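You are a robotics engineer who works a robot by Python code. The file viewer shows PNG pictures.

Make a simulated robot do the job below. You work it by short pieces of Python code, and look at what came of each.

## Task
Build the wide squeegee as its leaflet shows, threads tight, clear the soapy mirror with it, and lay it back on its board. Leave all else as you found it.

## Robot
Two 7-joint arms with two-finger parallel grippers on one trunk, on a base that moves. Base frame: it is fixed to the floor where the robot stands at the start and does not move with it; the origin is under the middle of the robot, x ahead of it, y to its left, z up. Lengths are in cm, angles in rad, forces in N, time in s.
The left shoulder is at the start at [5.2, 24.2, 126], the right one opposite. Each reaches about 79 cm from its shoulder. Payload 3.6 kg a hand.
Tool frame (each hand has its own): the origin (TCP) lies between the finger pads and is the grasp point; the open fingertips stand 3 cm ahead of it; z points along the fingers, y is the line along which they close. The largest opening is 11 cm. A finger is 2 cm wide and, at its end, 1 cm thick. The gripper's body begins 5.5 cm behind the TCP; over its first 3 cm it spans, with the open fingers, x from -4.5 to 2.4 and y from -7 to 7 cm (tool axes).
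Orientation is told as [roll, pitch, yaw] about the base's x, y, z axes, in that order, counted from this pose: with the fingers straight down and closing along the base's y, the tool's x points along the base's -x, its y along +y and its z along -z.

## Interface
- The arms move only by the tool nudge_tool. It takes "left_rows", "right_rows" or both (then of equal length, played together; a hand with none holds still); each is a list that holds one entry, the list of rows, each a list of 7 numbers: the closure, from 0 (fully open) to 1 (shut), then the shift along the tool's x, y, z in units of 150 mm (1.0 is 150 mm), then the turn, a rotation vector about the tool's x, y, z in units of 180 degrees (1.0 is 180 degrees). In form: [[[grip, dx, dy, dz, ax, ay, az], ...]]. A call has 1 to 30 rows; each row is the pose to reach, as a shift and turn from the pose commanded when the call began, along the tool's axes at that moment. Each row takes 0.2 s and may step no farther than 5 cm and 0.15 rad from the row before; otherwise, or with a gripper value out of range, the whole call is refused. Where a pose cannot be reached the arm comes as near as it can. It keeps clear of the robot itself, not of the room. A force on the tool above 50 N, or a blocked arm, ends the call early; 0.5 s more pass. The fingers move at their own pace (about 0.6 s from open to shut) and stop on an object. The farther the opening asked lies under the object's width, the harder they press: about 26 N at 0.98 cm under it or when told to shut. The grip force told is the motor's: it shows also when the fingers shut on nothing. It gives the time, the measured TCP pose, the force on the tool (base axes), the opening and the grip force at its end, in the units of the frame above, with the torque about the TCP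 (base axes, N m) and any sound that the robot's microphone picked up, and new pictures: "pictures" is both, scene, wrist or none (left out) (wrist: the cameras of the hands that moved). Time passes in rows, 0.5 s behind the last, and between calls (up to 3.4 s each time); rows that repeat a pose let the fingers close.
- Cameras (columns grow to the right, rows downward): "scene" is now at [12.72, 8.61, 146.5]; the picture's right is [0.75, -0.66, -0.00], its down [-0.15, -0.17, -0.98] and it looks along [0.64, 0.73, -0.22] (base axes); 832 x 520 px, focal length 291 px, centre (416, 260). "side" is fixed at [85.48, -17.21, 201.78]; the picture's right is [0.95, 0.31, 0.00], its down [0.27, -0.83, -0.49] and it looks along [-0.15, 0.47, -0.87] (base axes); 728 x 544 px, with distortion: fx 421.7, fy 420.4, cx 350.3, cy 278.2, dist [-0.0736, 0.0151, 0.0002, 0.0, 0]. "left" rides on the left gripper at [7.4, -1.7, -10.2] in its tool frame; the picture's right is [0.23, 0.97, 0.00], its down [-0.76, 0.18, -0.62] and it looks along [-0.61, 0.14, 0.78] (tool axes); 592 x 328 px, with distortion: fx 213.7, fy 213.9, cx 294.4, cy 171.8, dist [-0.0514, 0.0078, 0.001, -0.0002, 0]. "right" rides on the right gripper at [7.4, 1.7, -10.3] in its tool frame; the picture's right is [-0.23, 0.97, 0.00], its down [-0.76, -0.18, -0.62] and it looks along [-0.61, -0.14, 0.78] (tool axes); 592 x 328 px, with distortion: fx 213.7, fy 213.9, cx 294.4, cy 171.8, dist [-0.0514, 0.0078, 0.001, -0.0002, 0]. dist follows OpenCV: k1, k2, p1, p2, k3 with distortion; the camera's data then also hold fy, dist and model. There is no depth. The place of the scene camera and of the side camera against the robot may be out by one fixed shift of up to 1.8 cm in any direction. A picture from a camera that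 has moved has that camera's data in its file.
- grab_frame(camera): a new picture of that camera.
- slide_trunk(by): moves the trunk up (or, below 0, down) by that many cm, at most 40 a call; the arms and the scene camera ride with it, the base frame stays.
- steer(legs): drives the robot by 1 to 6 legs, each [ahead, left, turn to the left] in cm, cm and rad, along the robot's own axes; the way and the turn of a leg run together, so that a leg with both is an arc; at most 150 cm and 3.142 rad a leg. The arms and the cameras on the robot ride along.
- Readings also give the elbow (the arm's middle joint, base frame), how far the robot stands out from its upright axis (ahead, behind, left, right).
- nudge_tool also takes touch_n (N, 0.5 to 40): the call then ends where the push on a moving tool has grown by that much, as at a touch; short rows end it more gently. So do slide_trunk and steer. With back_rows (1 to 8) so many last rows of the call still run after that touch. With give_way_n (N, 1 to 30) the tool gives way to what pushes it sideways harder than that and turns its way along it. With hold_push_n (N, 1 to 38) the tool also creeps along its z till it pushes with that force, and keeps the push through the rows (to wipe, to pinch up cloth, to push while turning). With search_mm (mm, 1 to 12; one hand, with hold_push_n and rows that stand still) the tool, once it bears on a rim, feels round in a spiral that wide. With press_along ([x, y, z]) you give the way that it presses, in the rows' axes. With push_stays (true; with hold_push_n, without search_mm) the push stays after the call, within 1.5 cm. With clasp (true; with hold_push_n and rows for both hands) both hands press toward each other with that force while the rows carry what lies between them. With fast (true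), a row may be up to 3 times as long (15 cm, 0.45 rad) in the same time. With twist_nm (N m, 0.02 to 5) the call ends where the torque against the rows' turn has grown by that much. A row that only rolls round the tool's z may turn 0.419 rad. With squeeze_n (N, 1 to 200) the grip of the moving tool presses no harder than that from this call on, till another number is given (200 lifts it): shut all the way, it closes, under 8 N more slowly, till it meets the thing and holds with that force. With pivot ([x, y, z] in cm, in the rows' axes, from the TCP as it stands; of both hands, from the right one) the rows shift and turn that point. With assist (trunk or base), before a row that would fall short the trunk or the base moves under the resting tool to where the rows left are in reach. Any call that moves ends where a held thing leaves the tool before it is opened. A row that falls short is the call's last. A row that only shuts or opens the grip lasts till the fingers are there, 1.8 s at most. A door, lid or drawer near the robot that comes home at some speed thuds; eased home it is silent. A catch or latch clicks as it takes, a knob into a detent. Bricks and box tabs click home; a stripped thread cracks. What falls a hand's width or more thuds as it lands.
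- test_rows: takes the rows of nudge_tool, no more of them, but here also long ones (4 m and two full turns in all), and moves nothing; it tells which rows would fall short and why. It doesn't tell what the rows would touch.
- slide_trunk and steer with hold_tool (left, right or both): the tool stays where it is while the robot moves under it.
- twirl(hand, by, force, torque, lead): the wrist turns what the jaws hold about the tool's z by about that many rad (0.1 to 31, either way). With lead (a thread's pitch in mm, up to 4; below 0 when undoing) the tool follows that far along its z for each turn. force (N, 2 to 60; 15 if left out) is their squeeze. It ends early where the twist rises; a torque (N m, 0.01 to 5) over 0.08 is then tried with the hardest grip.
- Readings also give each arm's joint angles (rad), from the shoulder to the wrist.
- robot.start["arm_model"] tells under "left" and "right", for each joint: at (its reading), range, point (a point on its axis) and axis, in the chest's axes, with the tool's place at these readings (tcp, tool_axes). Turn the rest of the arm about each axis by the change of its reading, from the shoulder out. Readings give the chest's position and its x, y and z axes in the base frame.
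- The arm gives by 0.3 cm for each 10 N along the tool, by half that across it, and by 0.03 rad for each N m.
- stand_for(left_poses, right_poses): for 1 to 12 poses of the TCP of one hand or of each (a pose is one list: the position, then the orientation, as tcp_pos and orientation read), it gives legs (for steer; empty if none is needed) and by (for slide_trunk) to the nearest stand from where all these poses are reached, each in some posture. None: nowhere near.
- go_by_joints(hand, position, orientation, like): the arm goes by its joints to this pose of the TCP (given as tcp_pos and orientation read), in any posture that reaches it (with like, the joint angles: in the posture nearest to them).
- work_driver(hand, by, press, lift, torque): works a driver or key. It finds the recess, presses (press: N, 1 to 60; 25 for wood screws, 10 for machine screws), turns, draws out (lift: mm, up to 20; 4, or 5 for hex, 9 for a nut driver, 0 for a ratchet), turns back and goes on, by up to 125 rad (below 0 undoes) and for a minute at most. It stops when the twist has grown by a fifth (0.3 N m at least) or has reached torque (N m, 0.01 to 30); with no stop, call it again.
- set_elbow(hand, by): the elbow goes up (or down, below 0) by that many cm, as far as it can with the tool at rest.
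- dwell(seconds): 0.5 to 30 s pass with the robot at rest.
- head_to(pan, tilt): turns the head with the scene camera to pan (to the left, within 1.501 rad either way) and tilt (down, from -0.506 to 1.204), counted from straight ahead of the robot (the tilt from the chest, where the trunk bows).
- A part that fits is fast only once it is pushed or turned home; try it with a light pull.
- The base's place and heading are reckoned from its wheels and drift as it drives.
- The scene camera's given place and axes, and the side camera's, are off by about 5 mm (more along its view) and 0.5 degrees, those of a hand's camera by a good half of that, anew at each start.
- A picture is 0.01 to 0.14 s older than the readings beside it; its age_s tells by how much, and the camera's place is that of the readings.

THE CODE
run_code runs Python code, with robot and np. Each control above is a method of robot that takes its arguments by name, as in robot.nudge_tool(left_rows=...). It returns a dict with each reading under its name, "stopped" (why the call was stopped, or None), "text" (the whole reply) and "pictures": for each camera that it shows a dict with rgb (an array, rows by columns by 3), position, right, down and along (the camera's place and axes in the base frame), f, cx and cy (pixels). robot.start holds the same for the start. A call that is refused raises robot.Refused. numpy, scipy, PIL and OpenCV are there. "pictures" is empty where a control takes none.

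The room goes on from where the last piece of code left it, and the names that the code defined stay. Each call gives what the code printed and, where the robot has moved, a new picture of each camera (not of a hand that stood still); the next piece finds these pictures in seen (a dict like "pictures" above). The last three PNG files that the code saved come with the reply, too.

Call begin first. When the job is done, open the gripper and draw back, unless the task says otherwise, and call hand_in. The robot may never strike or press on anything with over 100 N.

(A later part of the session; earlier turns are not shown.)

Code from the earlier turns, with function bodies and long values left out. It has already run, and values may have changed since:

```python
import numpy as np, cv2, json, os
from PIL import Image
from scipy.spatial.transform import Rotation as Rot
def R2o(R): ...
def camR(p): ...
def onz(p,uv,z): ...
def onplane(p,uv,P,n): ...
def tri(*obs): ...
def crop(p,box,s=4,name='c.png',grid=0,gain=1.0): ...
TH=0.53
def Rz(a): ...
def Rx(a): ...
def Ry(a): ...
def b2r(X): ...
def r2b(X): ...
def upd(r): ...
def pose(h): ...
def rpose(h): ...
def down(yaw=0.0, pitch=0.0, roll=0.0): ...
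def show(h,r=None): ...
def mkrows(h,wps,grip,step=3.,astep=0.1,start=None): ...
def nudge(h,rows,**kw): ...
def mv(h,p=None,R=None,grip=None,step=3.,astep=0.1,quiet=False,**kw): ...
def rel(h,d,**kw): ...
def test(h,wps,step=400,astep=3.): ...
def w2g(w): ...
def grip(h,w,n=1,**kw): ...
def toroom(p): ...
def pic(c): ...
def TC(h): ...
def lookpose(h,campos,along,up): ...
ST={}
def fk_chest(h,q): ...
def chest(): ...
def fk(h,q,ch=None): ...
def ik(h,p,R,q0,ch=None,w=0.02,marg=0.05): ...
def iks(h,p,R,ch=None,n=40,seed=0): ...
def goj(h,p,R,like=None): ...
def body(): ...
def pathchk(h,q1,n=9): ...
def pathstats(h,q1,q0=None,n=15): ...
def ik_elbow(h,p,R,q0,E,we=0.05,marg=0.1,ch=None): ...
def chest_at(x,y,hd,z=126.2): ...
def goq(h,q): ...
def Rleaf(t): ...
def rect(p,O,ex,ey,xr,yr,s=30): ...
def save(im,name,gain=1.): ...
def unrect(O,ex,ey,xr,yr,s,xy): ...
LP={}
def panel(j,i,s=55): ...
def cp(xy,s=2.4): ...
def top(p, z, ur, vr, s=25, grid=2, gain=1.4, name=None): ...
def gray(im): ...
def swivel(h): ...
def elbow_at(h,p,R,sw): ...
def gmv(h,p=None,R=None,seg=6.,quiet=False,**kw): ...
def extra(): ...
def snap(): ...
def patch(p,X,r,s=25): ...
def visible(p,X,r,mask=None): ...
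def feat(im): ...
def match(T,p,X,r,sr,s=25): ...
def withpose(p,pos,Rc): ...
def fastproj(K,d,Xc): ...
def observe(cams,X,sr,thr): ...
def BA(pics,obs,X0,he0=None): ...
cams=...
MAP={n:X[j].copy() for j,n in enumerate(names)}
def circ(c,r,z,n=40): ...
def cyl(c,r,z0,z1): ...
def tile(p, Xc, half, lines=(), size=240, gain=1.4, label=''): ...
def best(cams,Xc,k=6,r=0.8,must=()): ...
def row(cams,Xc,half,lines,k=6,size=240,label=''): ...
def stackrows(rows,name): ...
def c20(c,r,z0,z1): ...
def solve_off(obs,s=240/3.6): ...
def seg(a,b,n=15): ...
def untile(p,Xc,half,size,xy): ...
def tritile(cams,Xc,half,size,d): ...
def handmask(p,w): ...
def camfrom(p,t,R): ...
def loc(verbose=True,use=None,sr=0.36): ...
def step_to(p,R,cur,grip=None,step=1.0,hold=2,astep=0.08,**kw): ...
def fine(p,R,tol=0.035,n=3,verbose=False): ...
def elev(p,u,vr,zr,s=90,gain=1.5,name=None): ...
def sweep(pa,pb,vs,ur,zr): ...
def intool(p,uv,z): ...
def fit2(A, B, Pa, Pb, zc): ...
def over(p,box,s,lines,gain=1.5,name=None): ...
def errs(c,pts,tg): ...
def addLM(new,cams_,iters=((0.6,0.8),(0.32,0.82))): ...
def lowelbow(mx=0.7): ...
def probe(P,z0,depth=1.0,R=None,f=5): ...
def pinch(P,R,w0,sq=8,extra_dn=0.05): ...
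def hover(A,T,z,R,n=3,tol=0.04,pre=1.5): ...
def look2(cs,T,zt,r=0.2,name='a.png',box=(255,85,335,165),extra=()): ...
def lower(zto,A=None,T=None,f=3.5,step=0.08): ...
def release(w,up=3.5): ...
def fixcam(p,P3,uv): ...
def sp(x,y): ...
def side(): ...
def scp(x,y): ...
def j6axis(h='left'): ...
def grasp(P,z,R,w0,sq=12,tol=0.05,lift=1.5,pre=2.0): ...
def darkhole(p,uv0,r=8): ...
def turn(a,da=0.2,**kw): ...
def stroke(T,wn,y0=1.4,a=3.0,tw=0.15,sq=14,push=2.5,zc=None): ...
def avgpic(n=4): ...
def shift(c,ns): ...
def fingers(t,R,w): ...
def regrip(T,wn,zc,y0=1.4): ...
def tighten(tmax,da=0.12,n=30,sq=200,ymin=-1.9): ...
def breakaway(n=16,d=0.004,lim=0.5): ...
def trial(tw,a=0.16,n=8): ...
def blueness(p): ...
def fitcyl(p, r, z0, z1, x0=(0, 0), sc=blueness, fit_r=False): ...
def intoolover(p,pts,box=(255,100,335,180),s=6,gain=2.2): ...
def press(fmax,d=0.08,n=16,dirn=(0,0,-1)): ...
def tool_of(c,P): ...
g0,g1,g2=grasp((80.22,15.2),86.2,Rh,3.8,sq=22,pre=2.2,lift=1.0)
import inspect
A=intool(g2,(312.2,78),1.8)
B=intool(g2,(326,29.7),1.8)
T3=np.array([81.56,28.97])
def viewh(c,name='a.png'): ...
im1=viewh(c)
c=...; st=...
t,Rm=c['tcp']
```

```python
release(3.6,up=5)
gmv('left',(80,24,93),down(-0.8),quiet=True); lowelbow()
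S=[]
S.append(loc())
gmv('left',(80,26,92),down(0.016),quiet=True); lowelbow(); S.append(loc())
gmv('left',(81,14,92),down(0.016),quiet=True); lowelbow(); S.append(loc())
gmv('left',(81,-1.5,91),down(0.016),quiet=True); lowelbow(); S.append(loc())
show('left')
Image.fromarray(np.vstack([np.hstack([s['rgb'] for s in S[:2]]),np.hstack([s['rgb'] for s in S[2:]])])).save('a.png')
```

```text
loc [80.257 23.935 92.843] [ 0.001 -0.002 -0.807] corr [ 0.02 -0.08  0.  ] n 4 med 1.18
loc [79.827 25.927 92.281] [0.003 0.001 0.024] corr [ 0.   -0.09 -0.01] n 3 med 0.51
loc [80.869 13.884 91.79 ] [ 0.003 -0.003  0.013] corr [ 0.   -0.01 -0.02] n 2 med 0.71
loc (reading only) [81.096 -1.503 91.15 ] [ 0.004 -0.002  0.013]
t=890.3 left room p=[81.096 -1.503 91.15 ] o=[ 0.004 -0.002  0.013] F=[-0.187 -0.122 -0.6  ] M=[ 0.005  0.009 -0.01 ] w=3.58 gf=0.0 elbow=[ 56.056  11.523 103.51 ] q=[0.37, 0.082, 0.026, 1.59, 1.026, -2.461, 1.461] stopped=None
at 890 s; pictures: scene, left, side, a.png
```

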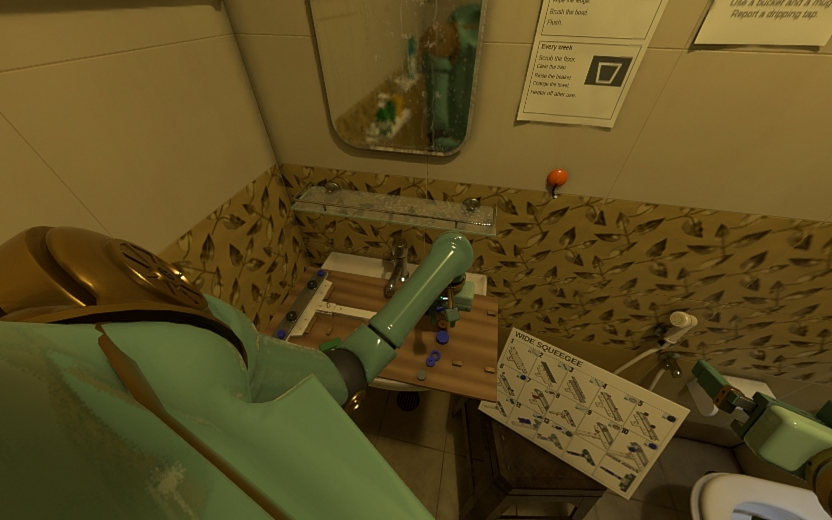

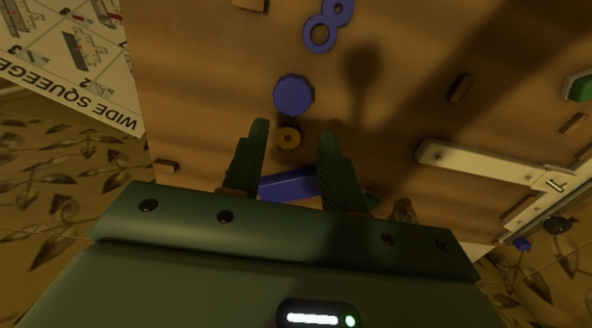

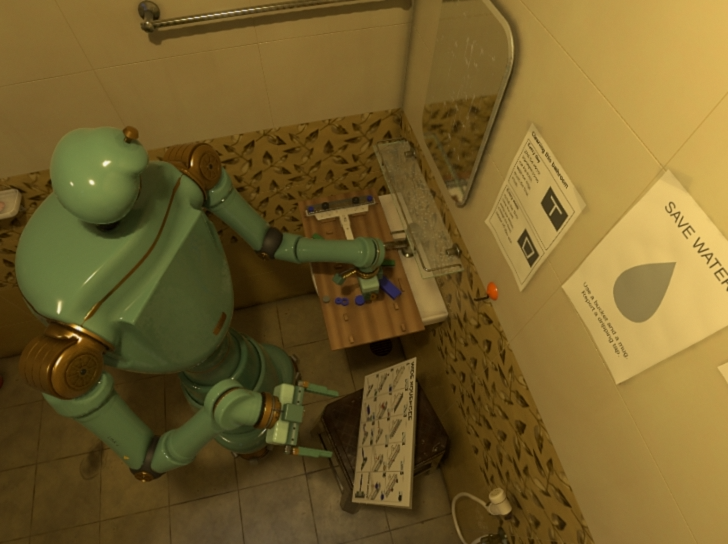

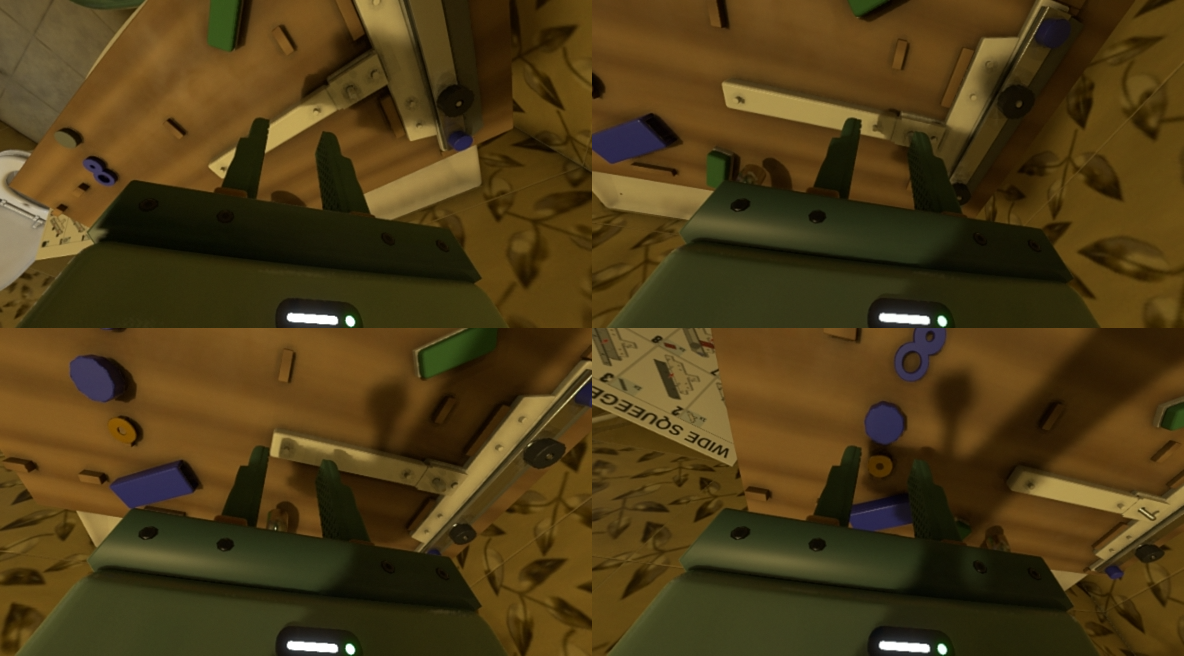

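```python
print(MAP['brass'],MAP['eye'])
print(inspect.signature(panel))
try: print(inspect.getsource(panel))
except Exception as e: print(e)
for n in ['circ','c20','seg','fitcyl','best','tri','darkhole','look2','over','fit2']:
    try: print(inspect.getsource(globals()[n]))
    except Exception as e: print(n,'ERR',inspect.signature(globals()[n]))
print(LP.keys())
allc=cams+S
im=np.vstack([row(allc,(84.2,-1.4,83.2),2.2,[],k=6,label='brass'),row(allc,(80,-1.6,83.6),3,[],k=6,label='knob')])
Image.fromarray(im).save('a.png')
```

```text
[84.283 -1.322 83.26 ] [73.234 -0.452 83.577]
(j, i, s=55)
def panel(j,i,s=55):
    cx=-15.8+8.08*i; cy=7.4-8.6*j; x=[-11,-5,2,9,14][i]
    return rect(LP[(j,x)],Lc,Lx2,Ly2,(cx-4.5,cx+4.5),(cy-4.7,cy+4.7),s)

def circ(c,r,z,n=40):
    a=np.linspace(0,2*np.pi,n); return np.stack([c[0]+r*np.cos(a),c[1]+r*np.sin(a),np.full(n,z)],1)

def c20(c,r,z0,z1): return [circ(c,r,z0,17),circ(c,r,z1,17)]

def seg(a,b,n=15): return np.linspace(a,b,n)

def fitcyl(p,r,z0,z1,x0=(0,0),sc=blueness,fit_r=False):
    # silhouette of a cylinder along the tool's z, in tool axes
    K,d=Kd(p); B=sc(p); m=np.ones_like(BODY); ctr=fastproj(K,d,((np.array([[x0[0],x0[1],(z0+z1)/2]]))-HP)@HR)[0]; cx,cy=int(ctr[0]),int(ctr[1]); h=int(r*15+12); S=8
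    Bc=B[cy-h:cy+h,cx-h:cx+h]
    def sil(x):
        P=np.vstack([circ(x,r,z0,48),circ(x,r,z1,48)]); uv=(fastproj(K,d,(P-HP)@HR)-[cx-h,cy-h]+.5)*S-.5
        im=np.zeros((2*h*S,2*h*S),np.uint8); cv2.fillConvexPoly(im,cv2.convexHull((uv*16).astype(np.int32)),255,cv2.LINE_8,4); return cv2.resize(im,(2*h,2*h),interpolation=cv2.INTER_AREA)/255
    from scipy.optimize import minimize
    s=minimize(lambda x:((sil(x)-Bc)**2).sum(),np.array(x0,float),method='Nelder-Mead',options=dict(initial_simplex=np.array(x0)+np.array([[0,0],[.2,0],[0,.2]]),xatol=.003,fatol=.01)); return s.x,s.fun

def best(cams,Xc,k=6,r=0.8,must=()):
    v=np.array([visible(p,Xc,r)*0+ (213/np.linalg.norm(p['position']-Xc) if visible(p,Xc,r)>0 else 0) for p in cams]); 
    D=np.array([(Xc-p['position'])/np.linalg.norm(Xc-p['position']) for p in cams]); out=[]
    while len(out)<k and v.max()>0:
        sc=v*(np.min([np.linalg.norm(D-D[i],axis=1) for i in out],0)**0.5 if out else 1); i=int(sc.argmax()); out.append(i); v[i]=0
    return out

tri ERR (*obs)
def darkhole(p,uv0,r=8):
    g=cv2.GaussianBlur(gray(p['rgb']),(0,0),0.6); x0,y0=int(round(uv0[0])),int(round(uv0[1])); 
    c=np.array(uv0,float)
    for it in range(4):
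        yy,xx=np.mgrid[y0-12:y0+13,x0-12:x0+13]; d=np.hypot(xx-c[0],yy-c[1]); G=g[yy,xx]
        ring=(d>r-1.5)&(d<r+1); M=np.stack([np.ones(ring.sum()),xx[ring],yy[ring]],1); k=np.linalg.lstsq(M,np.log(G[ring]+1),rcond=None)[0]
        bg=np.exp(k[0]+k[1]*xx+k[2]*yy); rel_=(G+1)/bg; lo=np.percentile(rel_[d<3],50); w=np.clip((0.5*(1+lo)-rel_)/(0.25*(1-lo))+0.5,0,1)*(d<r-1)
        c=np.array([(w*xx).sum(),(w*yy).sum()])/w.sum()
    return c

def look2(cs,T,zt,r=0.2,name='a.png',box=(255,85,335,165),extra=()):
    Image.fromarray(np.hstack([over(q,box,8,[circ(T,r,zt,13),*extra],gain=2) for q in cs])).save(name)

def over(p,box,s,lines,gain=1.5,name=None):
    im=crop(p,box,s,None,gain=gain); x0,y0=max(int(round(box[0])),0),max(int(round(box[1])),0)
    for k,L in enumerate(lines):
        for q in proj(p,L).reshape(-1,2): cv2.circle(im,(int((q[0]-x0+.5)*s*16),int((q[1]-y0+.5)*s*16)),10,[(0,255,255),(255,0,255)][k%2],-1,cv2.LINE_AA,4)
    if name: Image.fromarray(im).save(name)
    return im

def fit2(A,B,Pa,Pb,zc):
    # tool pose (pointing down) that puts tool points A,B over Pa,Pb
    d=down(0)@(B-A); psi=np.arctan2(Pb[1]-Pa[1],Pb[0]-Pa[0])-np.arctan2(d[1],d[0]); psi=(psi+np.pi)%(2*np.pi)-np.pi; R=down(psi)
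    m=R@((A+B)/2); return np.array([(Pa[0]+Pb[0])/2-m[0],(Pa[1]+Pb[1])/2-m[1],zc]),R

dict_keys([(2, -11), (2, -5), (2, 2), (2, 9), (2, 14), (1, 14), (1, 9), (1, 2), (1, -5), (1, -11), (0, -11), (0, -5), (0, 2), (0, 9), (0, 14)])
at 890 s; pictures: a.png
```

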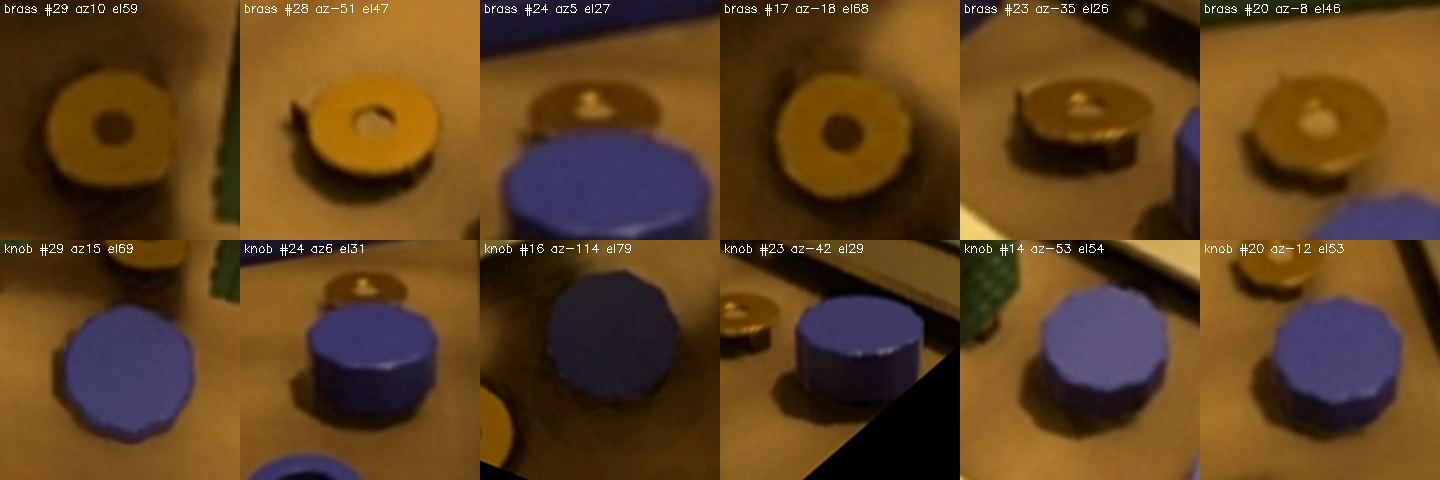

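```python
W=MAP['brass']
ims=[top(allc[i],83.26,(W[0]-2.2,W[0]+2.2),(W[1]-2.2,W[1]+2.2),s=54,grid=1,gain=2.0) for i in (29,28,17,23,20,16)]
ims=[cv2.resize(i,(240,240)) for i in ims]
im=np.vstack([np.hstack(ims),row(allc,(84.28,-1.32,83.2),2.2,[circ(W,1.2,83.26,25),circ(W,0.35,83.26,9)],k=6,label='brass'),row(allc,(80,-1.6,83.6),3,c20((80.1,-1.55),1.55,83.2,84.6),k=6,label='knob')])
Image.fromarray(im).save('a.png')
Image.fromarray(np.clip(np.vstack([np.hstack([panel(1,2),panel(1,3),panel(1,4)]),np.hstack([panel(2,0),panel(2,1),panel(2,2)])])*1.4,0,255).astype(np.uint8)).save('b.png')
Image.fromarray(np.clip(np.hstack([panel(2,3,75),panel(2,4,75)])*1.4,0,255).astype(np.uint8)).save('c.png')
```

```text
at 890 s; pictures: a.png, b.png, c.png
```

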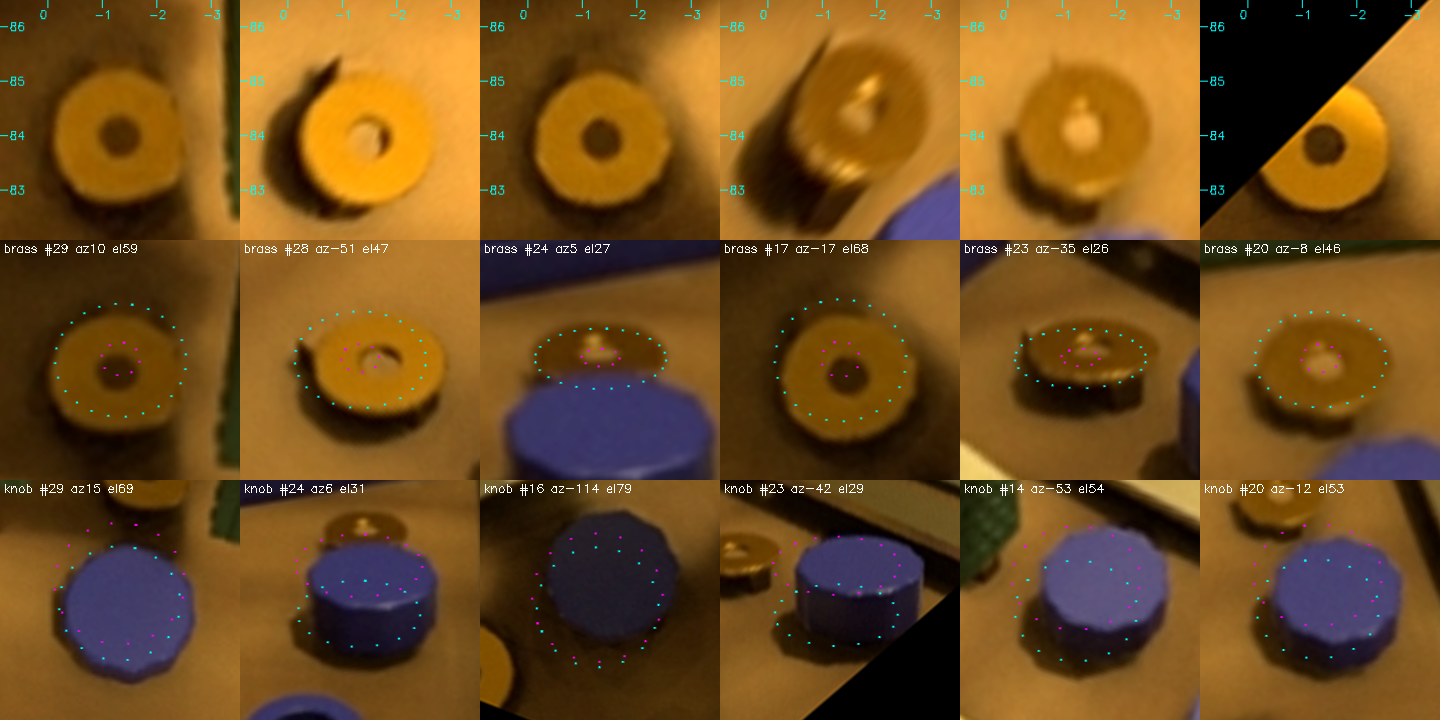

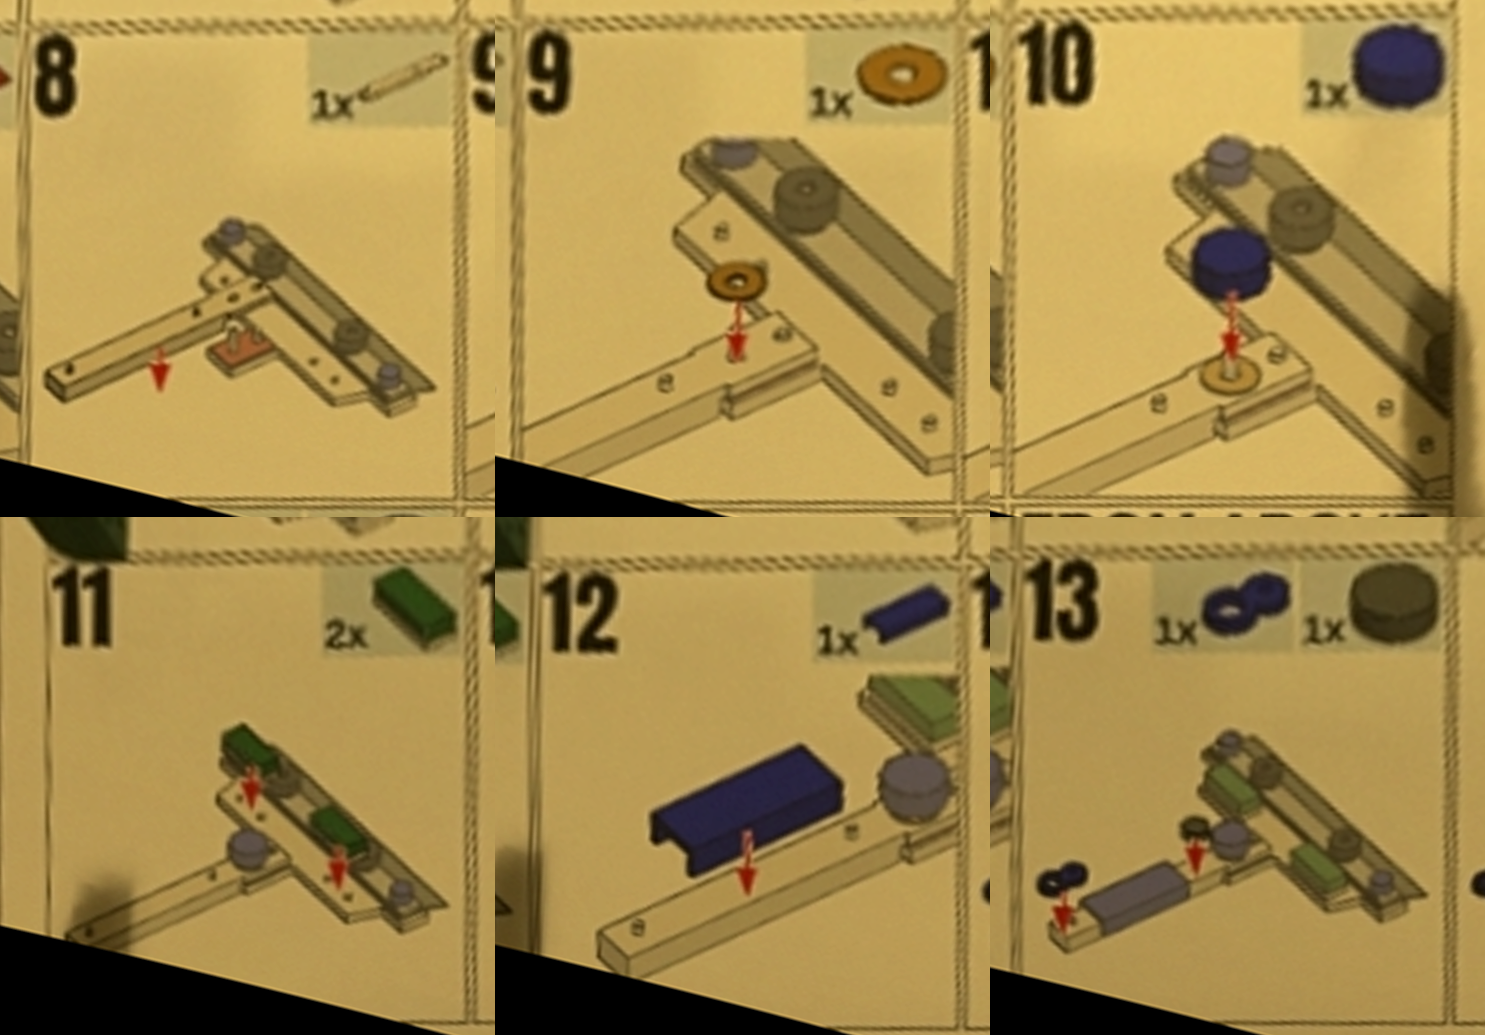

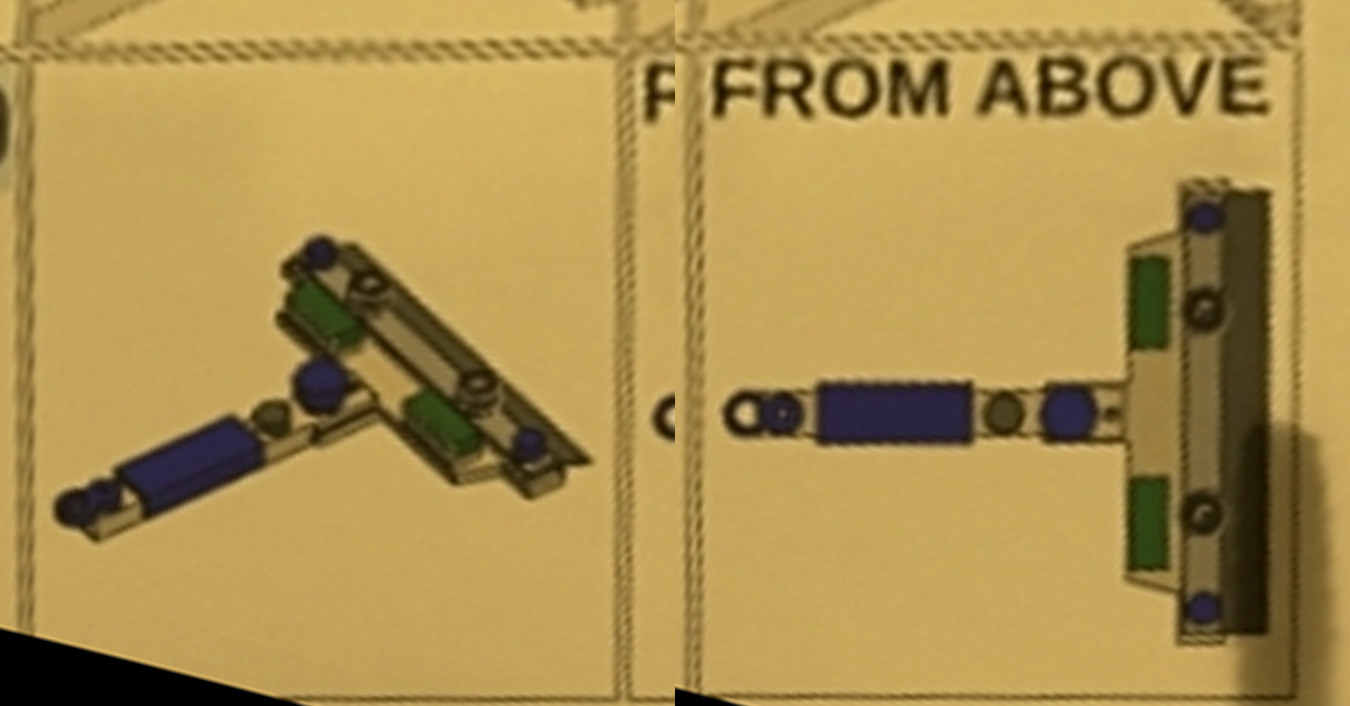

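```python
Wp=np.array([83.76,-1.36]); Rw=down(0.1)
g0,g1,g2=grasp(Wp,86.4,Rw,3.6,sq=10,lift=1.5,pre=2.0)
print(g1['tcp'][0])
```

```text
Traceback (most recent call last):
  File "code104", line 2, in <module>
    g0,g1,g2=grasp(Wp,86.4,Rw,3.6,sq=10,lift=1.5,pre=2.0)
             ~~~~~^^^^^^^^^^^^^^^^^^^^^^^^^^^^^^^^^^^^^^^
  File "code60", line 6, in grasp
    gmv('left',(P[0],P[1],z+pre+0.5),R,grip=w2g(w0),quiet=True)
    ~~~^^^^^^^^^^^^^^^^^^^^^^^^^^^^^^^^^^^^^^^^^^^^^^^^^^^^^^^^
  File "code27", line 7, in gmv
    p0,R0_=rpose(h); rv=Rot.from_matrix(R0_.T@R).as_rotvec(); L=np.linalg.norm(p-p0)
                        ~~~~~~~~~~~~~~~^^^^^^^^^
ValueError: Expected `matrix` to have shape (3, 3) or (N, 3, 3), got (3,)
at 890 s; pictures: none, as the robot has not moved
```

```python
import types
def gnames(f):
    s=set(f.__code__.co_names)
    def rec(c):
        for k in c.co_consts:
            if isinstance(k,types.CodeType): s.update(k.co_names); rec(k)
    rec(f.__code__); return s
G=globals(); used={}
for n,f in list(G.items()):
    if isinstance(f,types.FunctionType):
        for g in gnames(f):
            if g in G and not isinstance(G[g],(types.FunctionType,types.ModuleType,type)): used.setdefault(g,[]).append(n)
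for g,v in used.items(): print(g,type(G[g]).__name__,getattr(G[g],'shape',''),v)
```

```text
R0 ndarray (3, 3) ['o2R', 'R2o']
T list  ['R2o', 'r2b', 'rpose', 'mkrows', 'TC', 'lookpose', 'fk_chest', 'chest', 'fk', 'ik', 'iks', 'ik_elbow', 'gmv', 'withpose', 'BA', 'fine', 'hover', 'lower', 'j6axis', 'fingers', 'intoolover', 'press']
W ndarray (3,) ['b2r', 'r2b', 'rpose', 'chest', 'goj']
ST dict  ['upd', 'pose', 'show', 'extra', 'chest', 'body', 'pathchk', 'pathstats', 'swivel', 'elbow_at', 'loc', 'probe', 'pinch', 'hover', 'lower', 'release', 'j6axis', 'grasp', 'tighten', 'breakaway', 'trial', 'press']
KNOWN tuple  ['extra']
robot Robot <function Robot.__getattr__.<locals>.call at 0x7f683c7cb380> ['nudge', 'test', 'pic', 'goj', 'gmv', 'lowelbow', 'avgpic']
GR dict  ['nudge', 'mv', 'rel', 'test', 'step_to', 'lower', 'turn', 'press']
AM dict  ['fk_chest', 'ik', 'iks', 'ik_elbow']
x ndarray (2,) ['ik', 'ik_elbow', 'BA', 'loc', 'fixcam', 'fitcyl']
TH float  ['body']
RL ndarray (3, 3) ['Rleaf']
Lx ndarray (3,) ['Rleaf']
Lx2 ndarray (3,) ['panel']
Ly2 ndarray (3,) ['panel']
LP dict  ['panel']
Lc ndarray (3,) ['panel']
SIDE dict  ['side']
ELB float  ['gmv']
CAL list  ['snap']
MASK ndarray (328, 592) ['visible']
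names list  ['observe']
rad ndarray (44,) ['observe']
HP0 ndarray (3,) ['BA']
HR0 ndarray (3, 3) ['BA']
HR ndarray (3, 3) ['handmask', 'camfrom', 'loc', 'intool', 'fitcyl']
BODY ndarray (328, 592) ['handmask', 'fitcyl']
HP ndarray (3,) ['handmask', 'camfrom', 'loc', 'intool', 'fitcyl']
RAD dict  ['loc', 'addLM', 'shift']
MAP dict  ['loc', 'addLM', 'shift']
TM dict  ['loc', 'addLM', 'shift']
ACT list  ['loc', 'addLM']
ZT float  ['pinch']
P3 ndarray (2,) ['viewh']
T3 ndarray (2,) ['viewh']
at 890 s; pictures: none, as the robot has not moved
```

```python
for sgn in (1,-1):
    W=Rot.from_rotvec([0,0,sgn*TH]).as_matrix()
    p,R=rpose('left'); print(sgn,p,R2o(R))
    if np.linalg.norm(p-[81.096,-1.503,91.15])<0.02: break
print(r2b(p),ST['left_tcp_pos']); show('left')
PROT={k:G[k] for k in ['W','R0','HR','HP','TH','ZT']}
```

```text
1 [81.096 -1.503 91.15 ] [ 0.004 -0.002  0.013]
[70.73 39.7  91.15] [70.73, 39.7, 91.15]
t=890.3 left room p=[81.096 -1.503 91.15 ] o=[ 0.004 -0.002  0.013] F=[-0.187 -0.122 -0.6  ] M=[ 0.005  0.009 -0.01 ] w=3.58 gf=0.0 elbow=[ 56.056  11.523 103.51 ] q=[0.37, 0.082, 0.026, 1.59, 1.026, -2.461, 1.461] stopped=None
at 890 s; pictures: none, as the robot has not moved
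```

```python
g0,g1,g2=grasp(Wp,86.4,Rw,3.6,sq=10,lift=1.5,pre=2.0)
print(g1['tcp'][0])
```

```text
fine [83.607 -1.352 88.34 ] [ 0.001 -0.002  0.104] err [ 0.153 -0.008  0.06 ] [-0.001  0.002 -0.004]
fine [83.744 -1.374 86.46 ] [0.002 0.006 0.098] err [ 0.016  0.014 -0.06 ] [-0.001 -0.006  0.002]
t=896.7 left room p=[83.778 -1.336 86.5  ] o=[0.002 0.007 0.099] F=[-0.179  0.684 -0.6  ] M=[ 0.024 -0.037  0.   ] w=2.34 gf=10.5 elbow=[ 58.578  12.583 104.35 ] q=[0.428, 0.159, -0.045, 1.335, 0.895, -2.117, 1.354] stopped=None
loc (reading only) [83.778 -1.336 86.5  ] [0.002 0.007 0.099]
t=898.0 left room p=[83.733 -1.414 87.91 ] o=[0.002 0.007 0.099] F=[ 0.107 -0.411 -0.2  ] M=[-0.005 -0.009 -0.01 ] w=2.34 gf=9.6 elbow=[ 58.575  12.4   104.39 ] q=[0.429, 0.143, -0.019, 1.382, 0.923, -2.203, 1.389] stopped=None
loc (reading only) [83.733 -1.414 87.91 ] [0.002 0.007 0.099]
[83.778 -1.336 86.5  ]
at 898 s; pictures: scene, left, side, a.png
```

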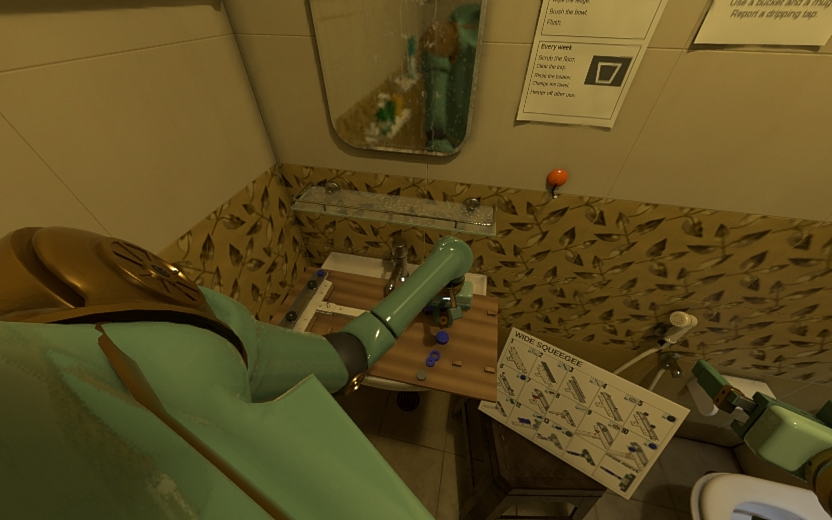

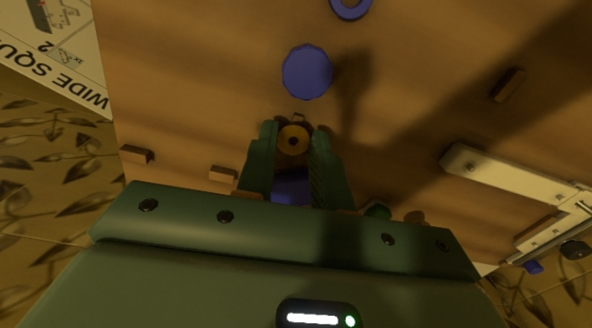

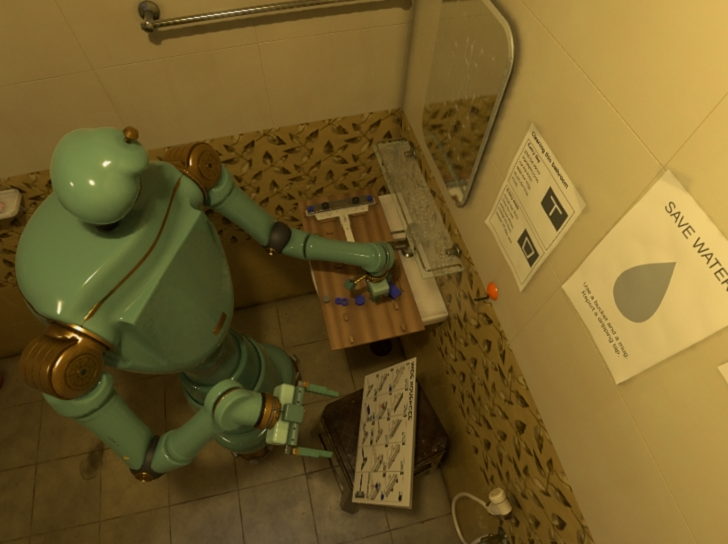

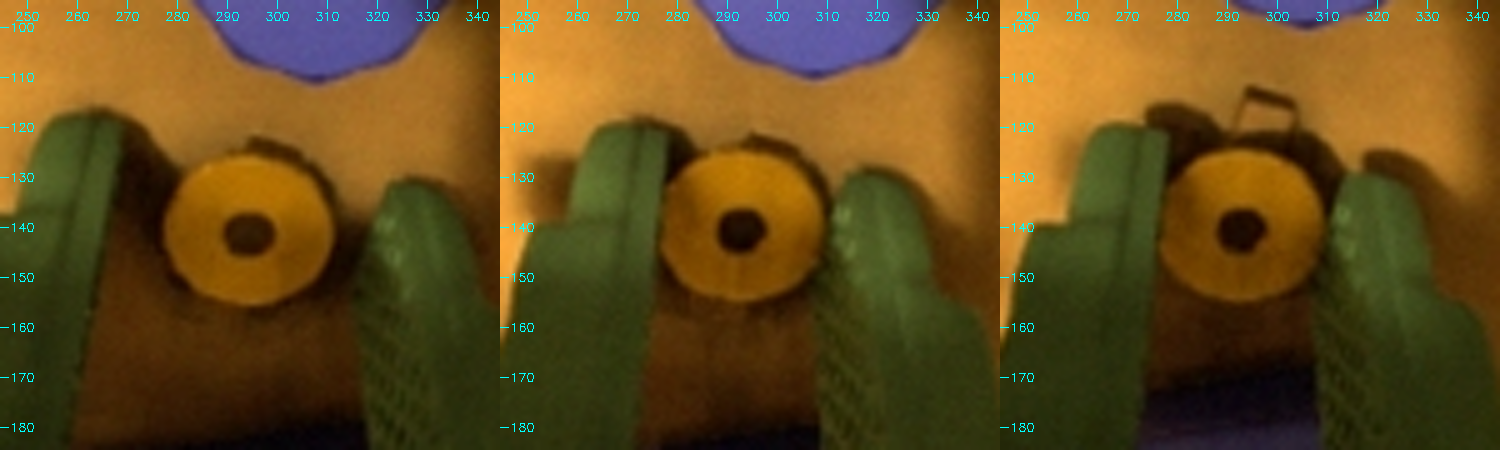

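```python
hc=darkhole(g2,(292.5,140.3)); A=intool(g2,hc,2.88); print(hc,A)
T3=np.array([81.53,28.93]); Rw=down(0.016)
rel('left',(0,0,4),quiet=True)
gmv('left',(81.5,28.9,91.5),Rw,quiet=True,step=1.5); lowelbow()
c1,c=hover(A,T3,89.4,Rw,pre=1.5)
look2([c1,c],T3,86.05,r=0.15,box=(252,95,337,175))
```

```text
[292.824 140.719] [-0.168  0.052  2.88 ]
hover [81.437 28.96  89.351] [-0.004  0.01   0.02 ] err [-0.047 -0.073]
at 908 s; pictures: scene, left, side, a.png
```

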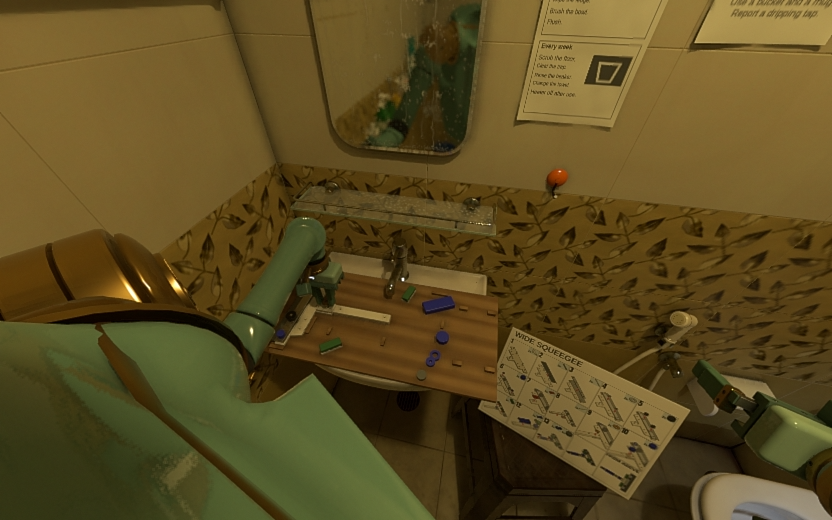

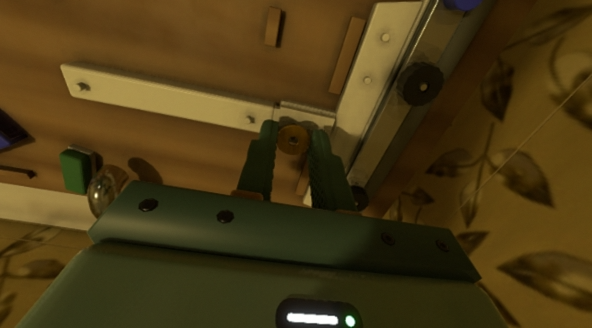

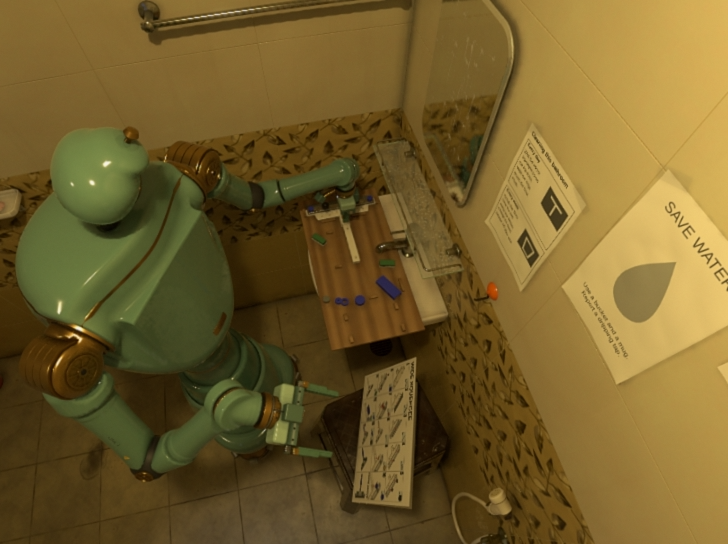

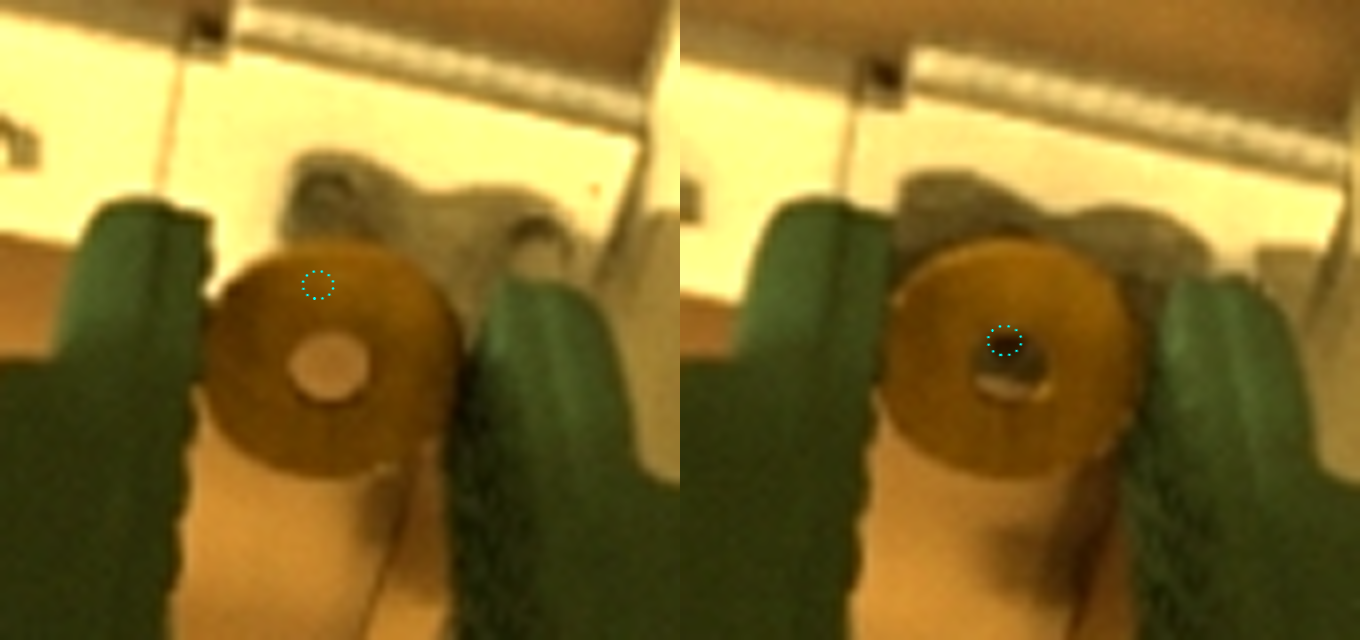

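```python
c2,st=lower(88.5,A,T3,f=3,step=0.06)
c3=c2
if not st: c3,st=lower(87.62,A,T3,f=3,step=0.08)
look2([c2,c3],T3,86.05,r=0.15,box=(252,95,337,175))
```

```text
lower [81.369 28.773 88.76 ] F [-0.726  0.541  1.9  ] stopped [0.017 0.114] pose now lies on the row's line, as far along as the tool got
at 912 s; pictures: scene, left, side, a.png
```

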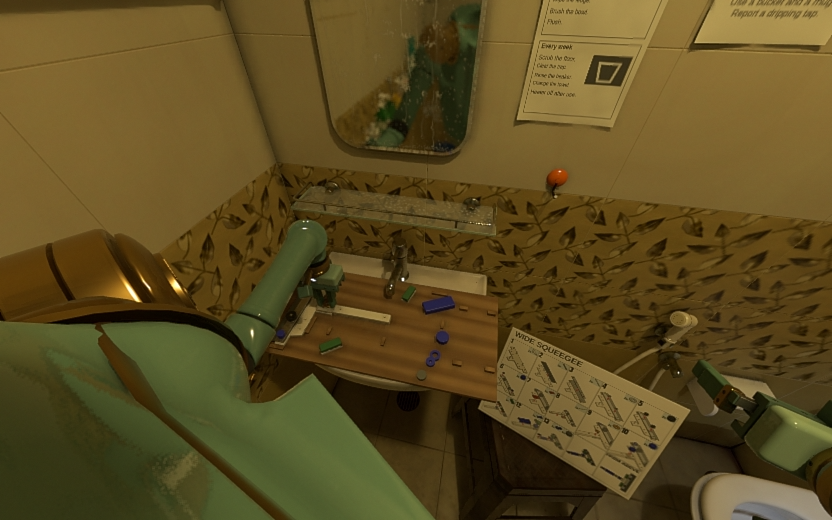

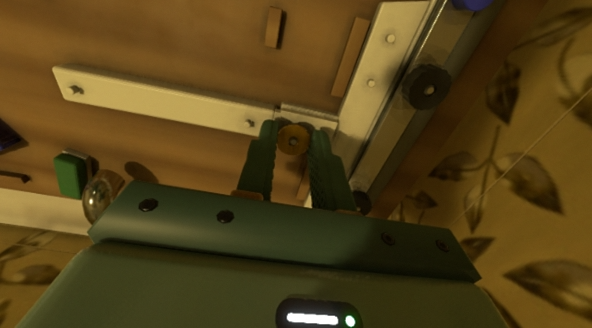

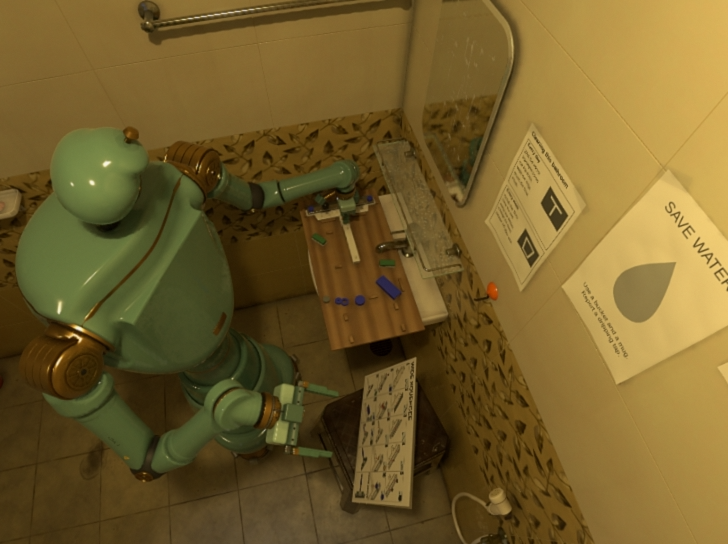

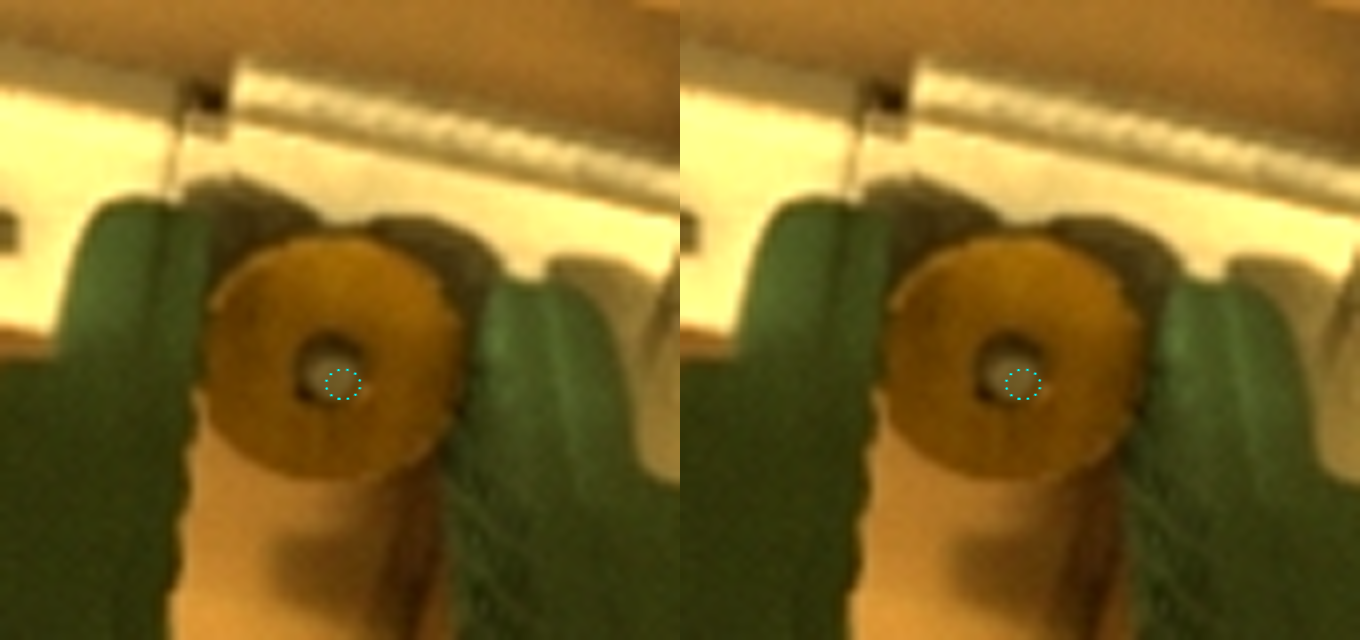

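```python
rel('left',(0.03,0.08,0.0),quiet=True); c2=loc()
c3,st=lower(88.2,None,None,f=3,step=0.06)
if not st: c3,st=lower(87.62,A,T3,f=3,step=0.08)
look2([c2,c3],T3,86.05,r=0.15,box=(252,95,337,175))
```

```text
loc (reading only) [81.211 28.819 88.66 ] [-0.004  0.008  0.02 ]
lower [81.278 28.954 88.2  ] F [-0.202 -0.345 -0.4  ]   
lower [81.419 28.917 87.76 ] F [ 0.619 -0.131  1.3  ]  [-0.033 -0.03 ]
at 916 s; pictures: scene, left, side, a.png
```

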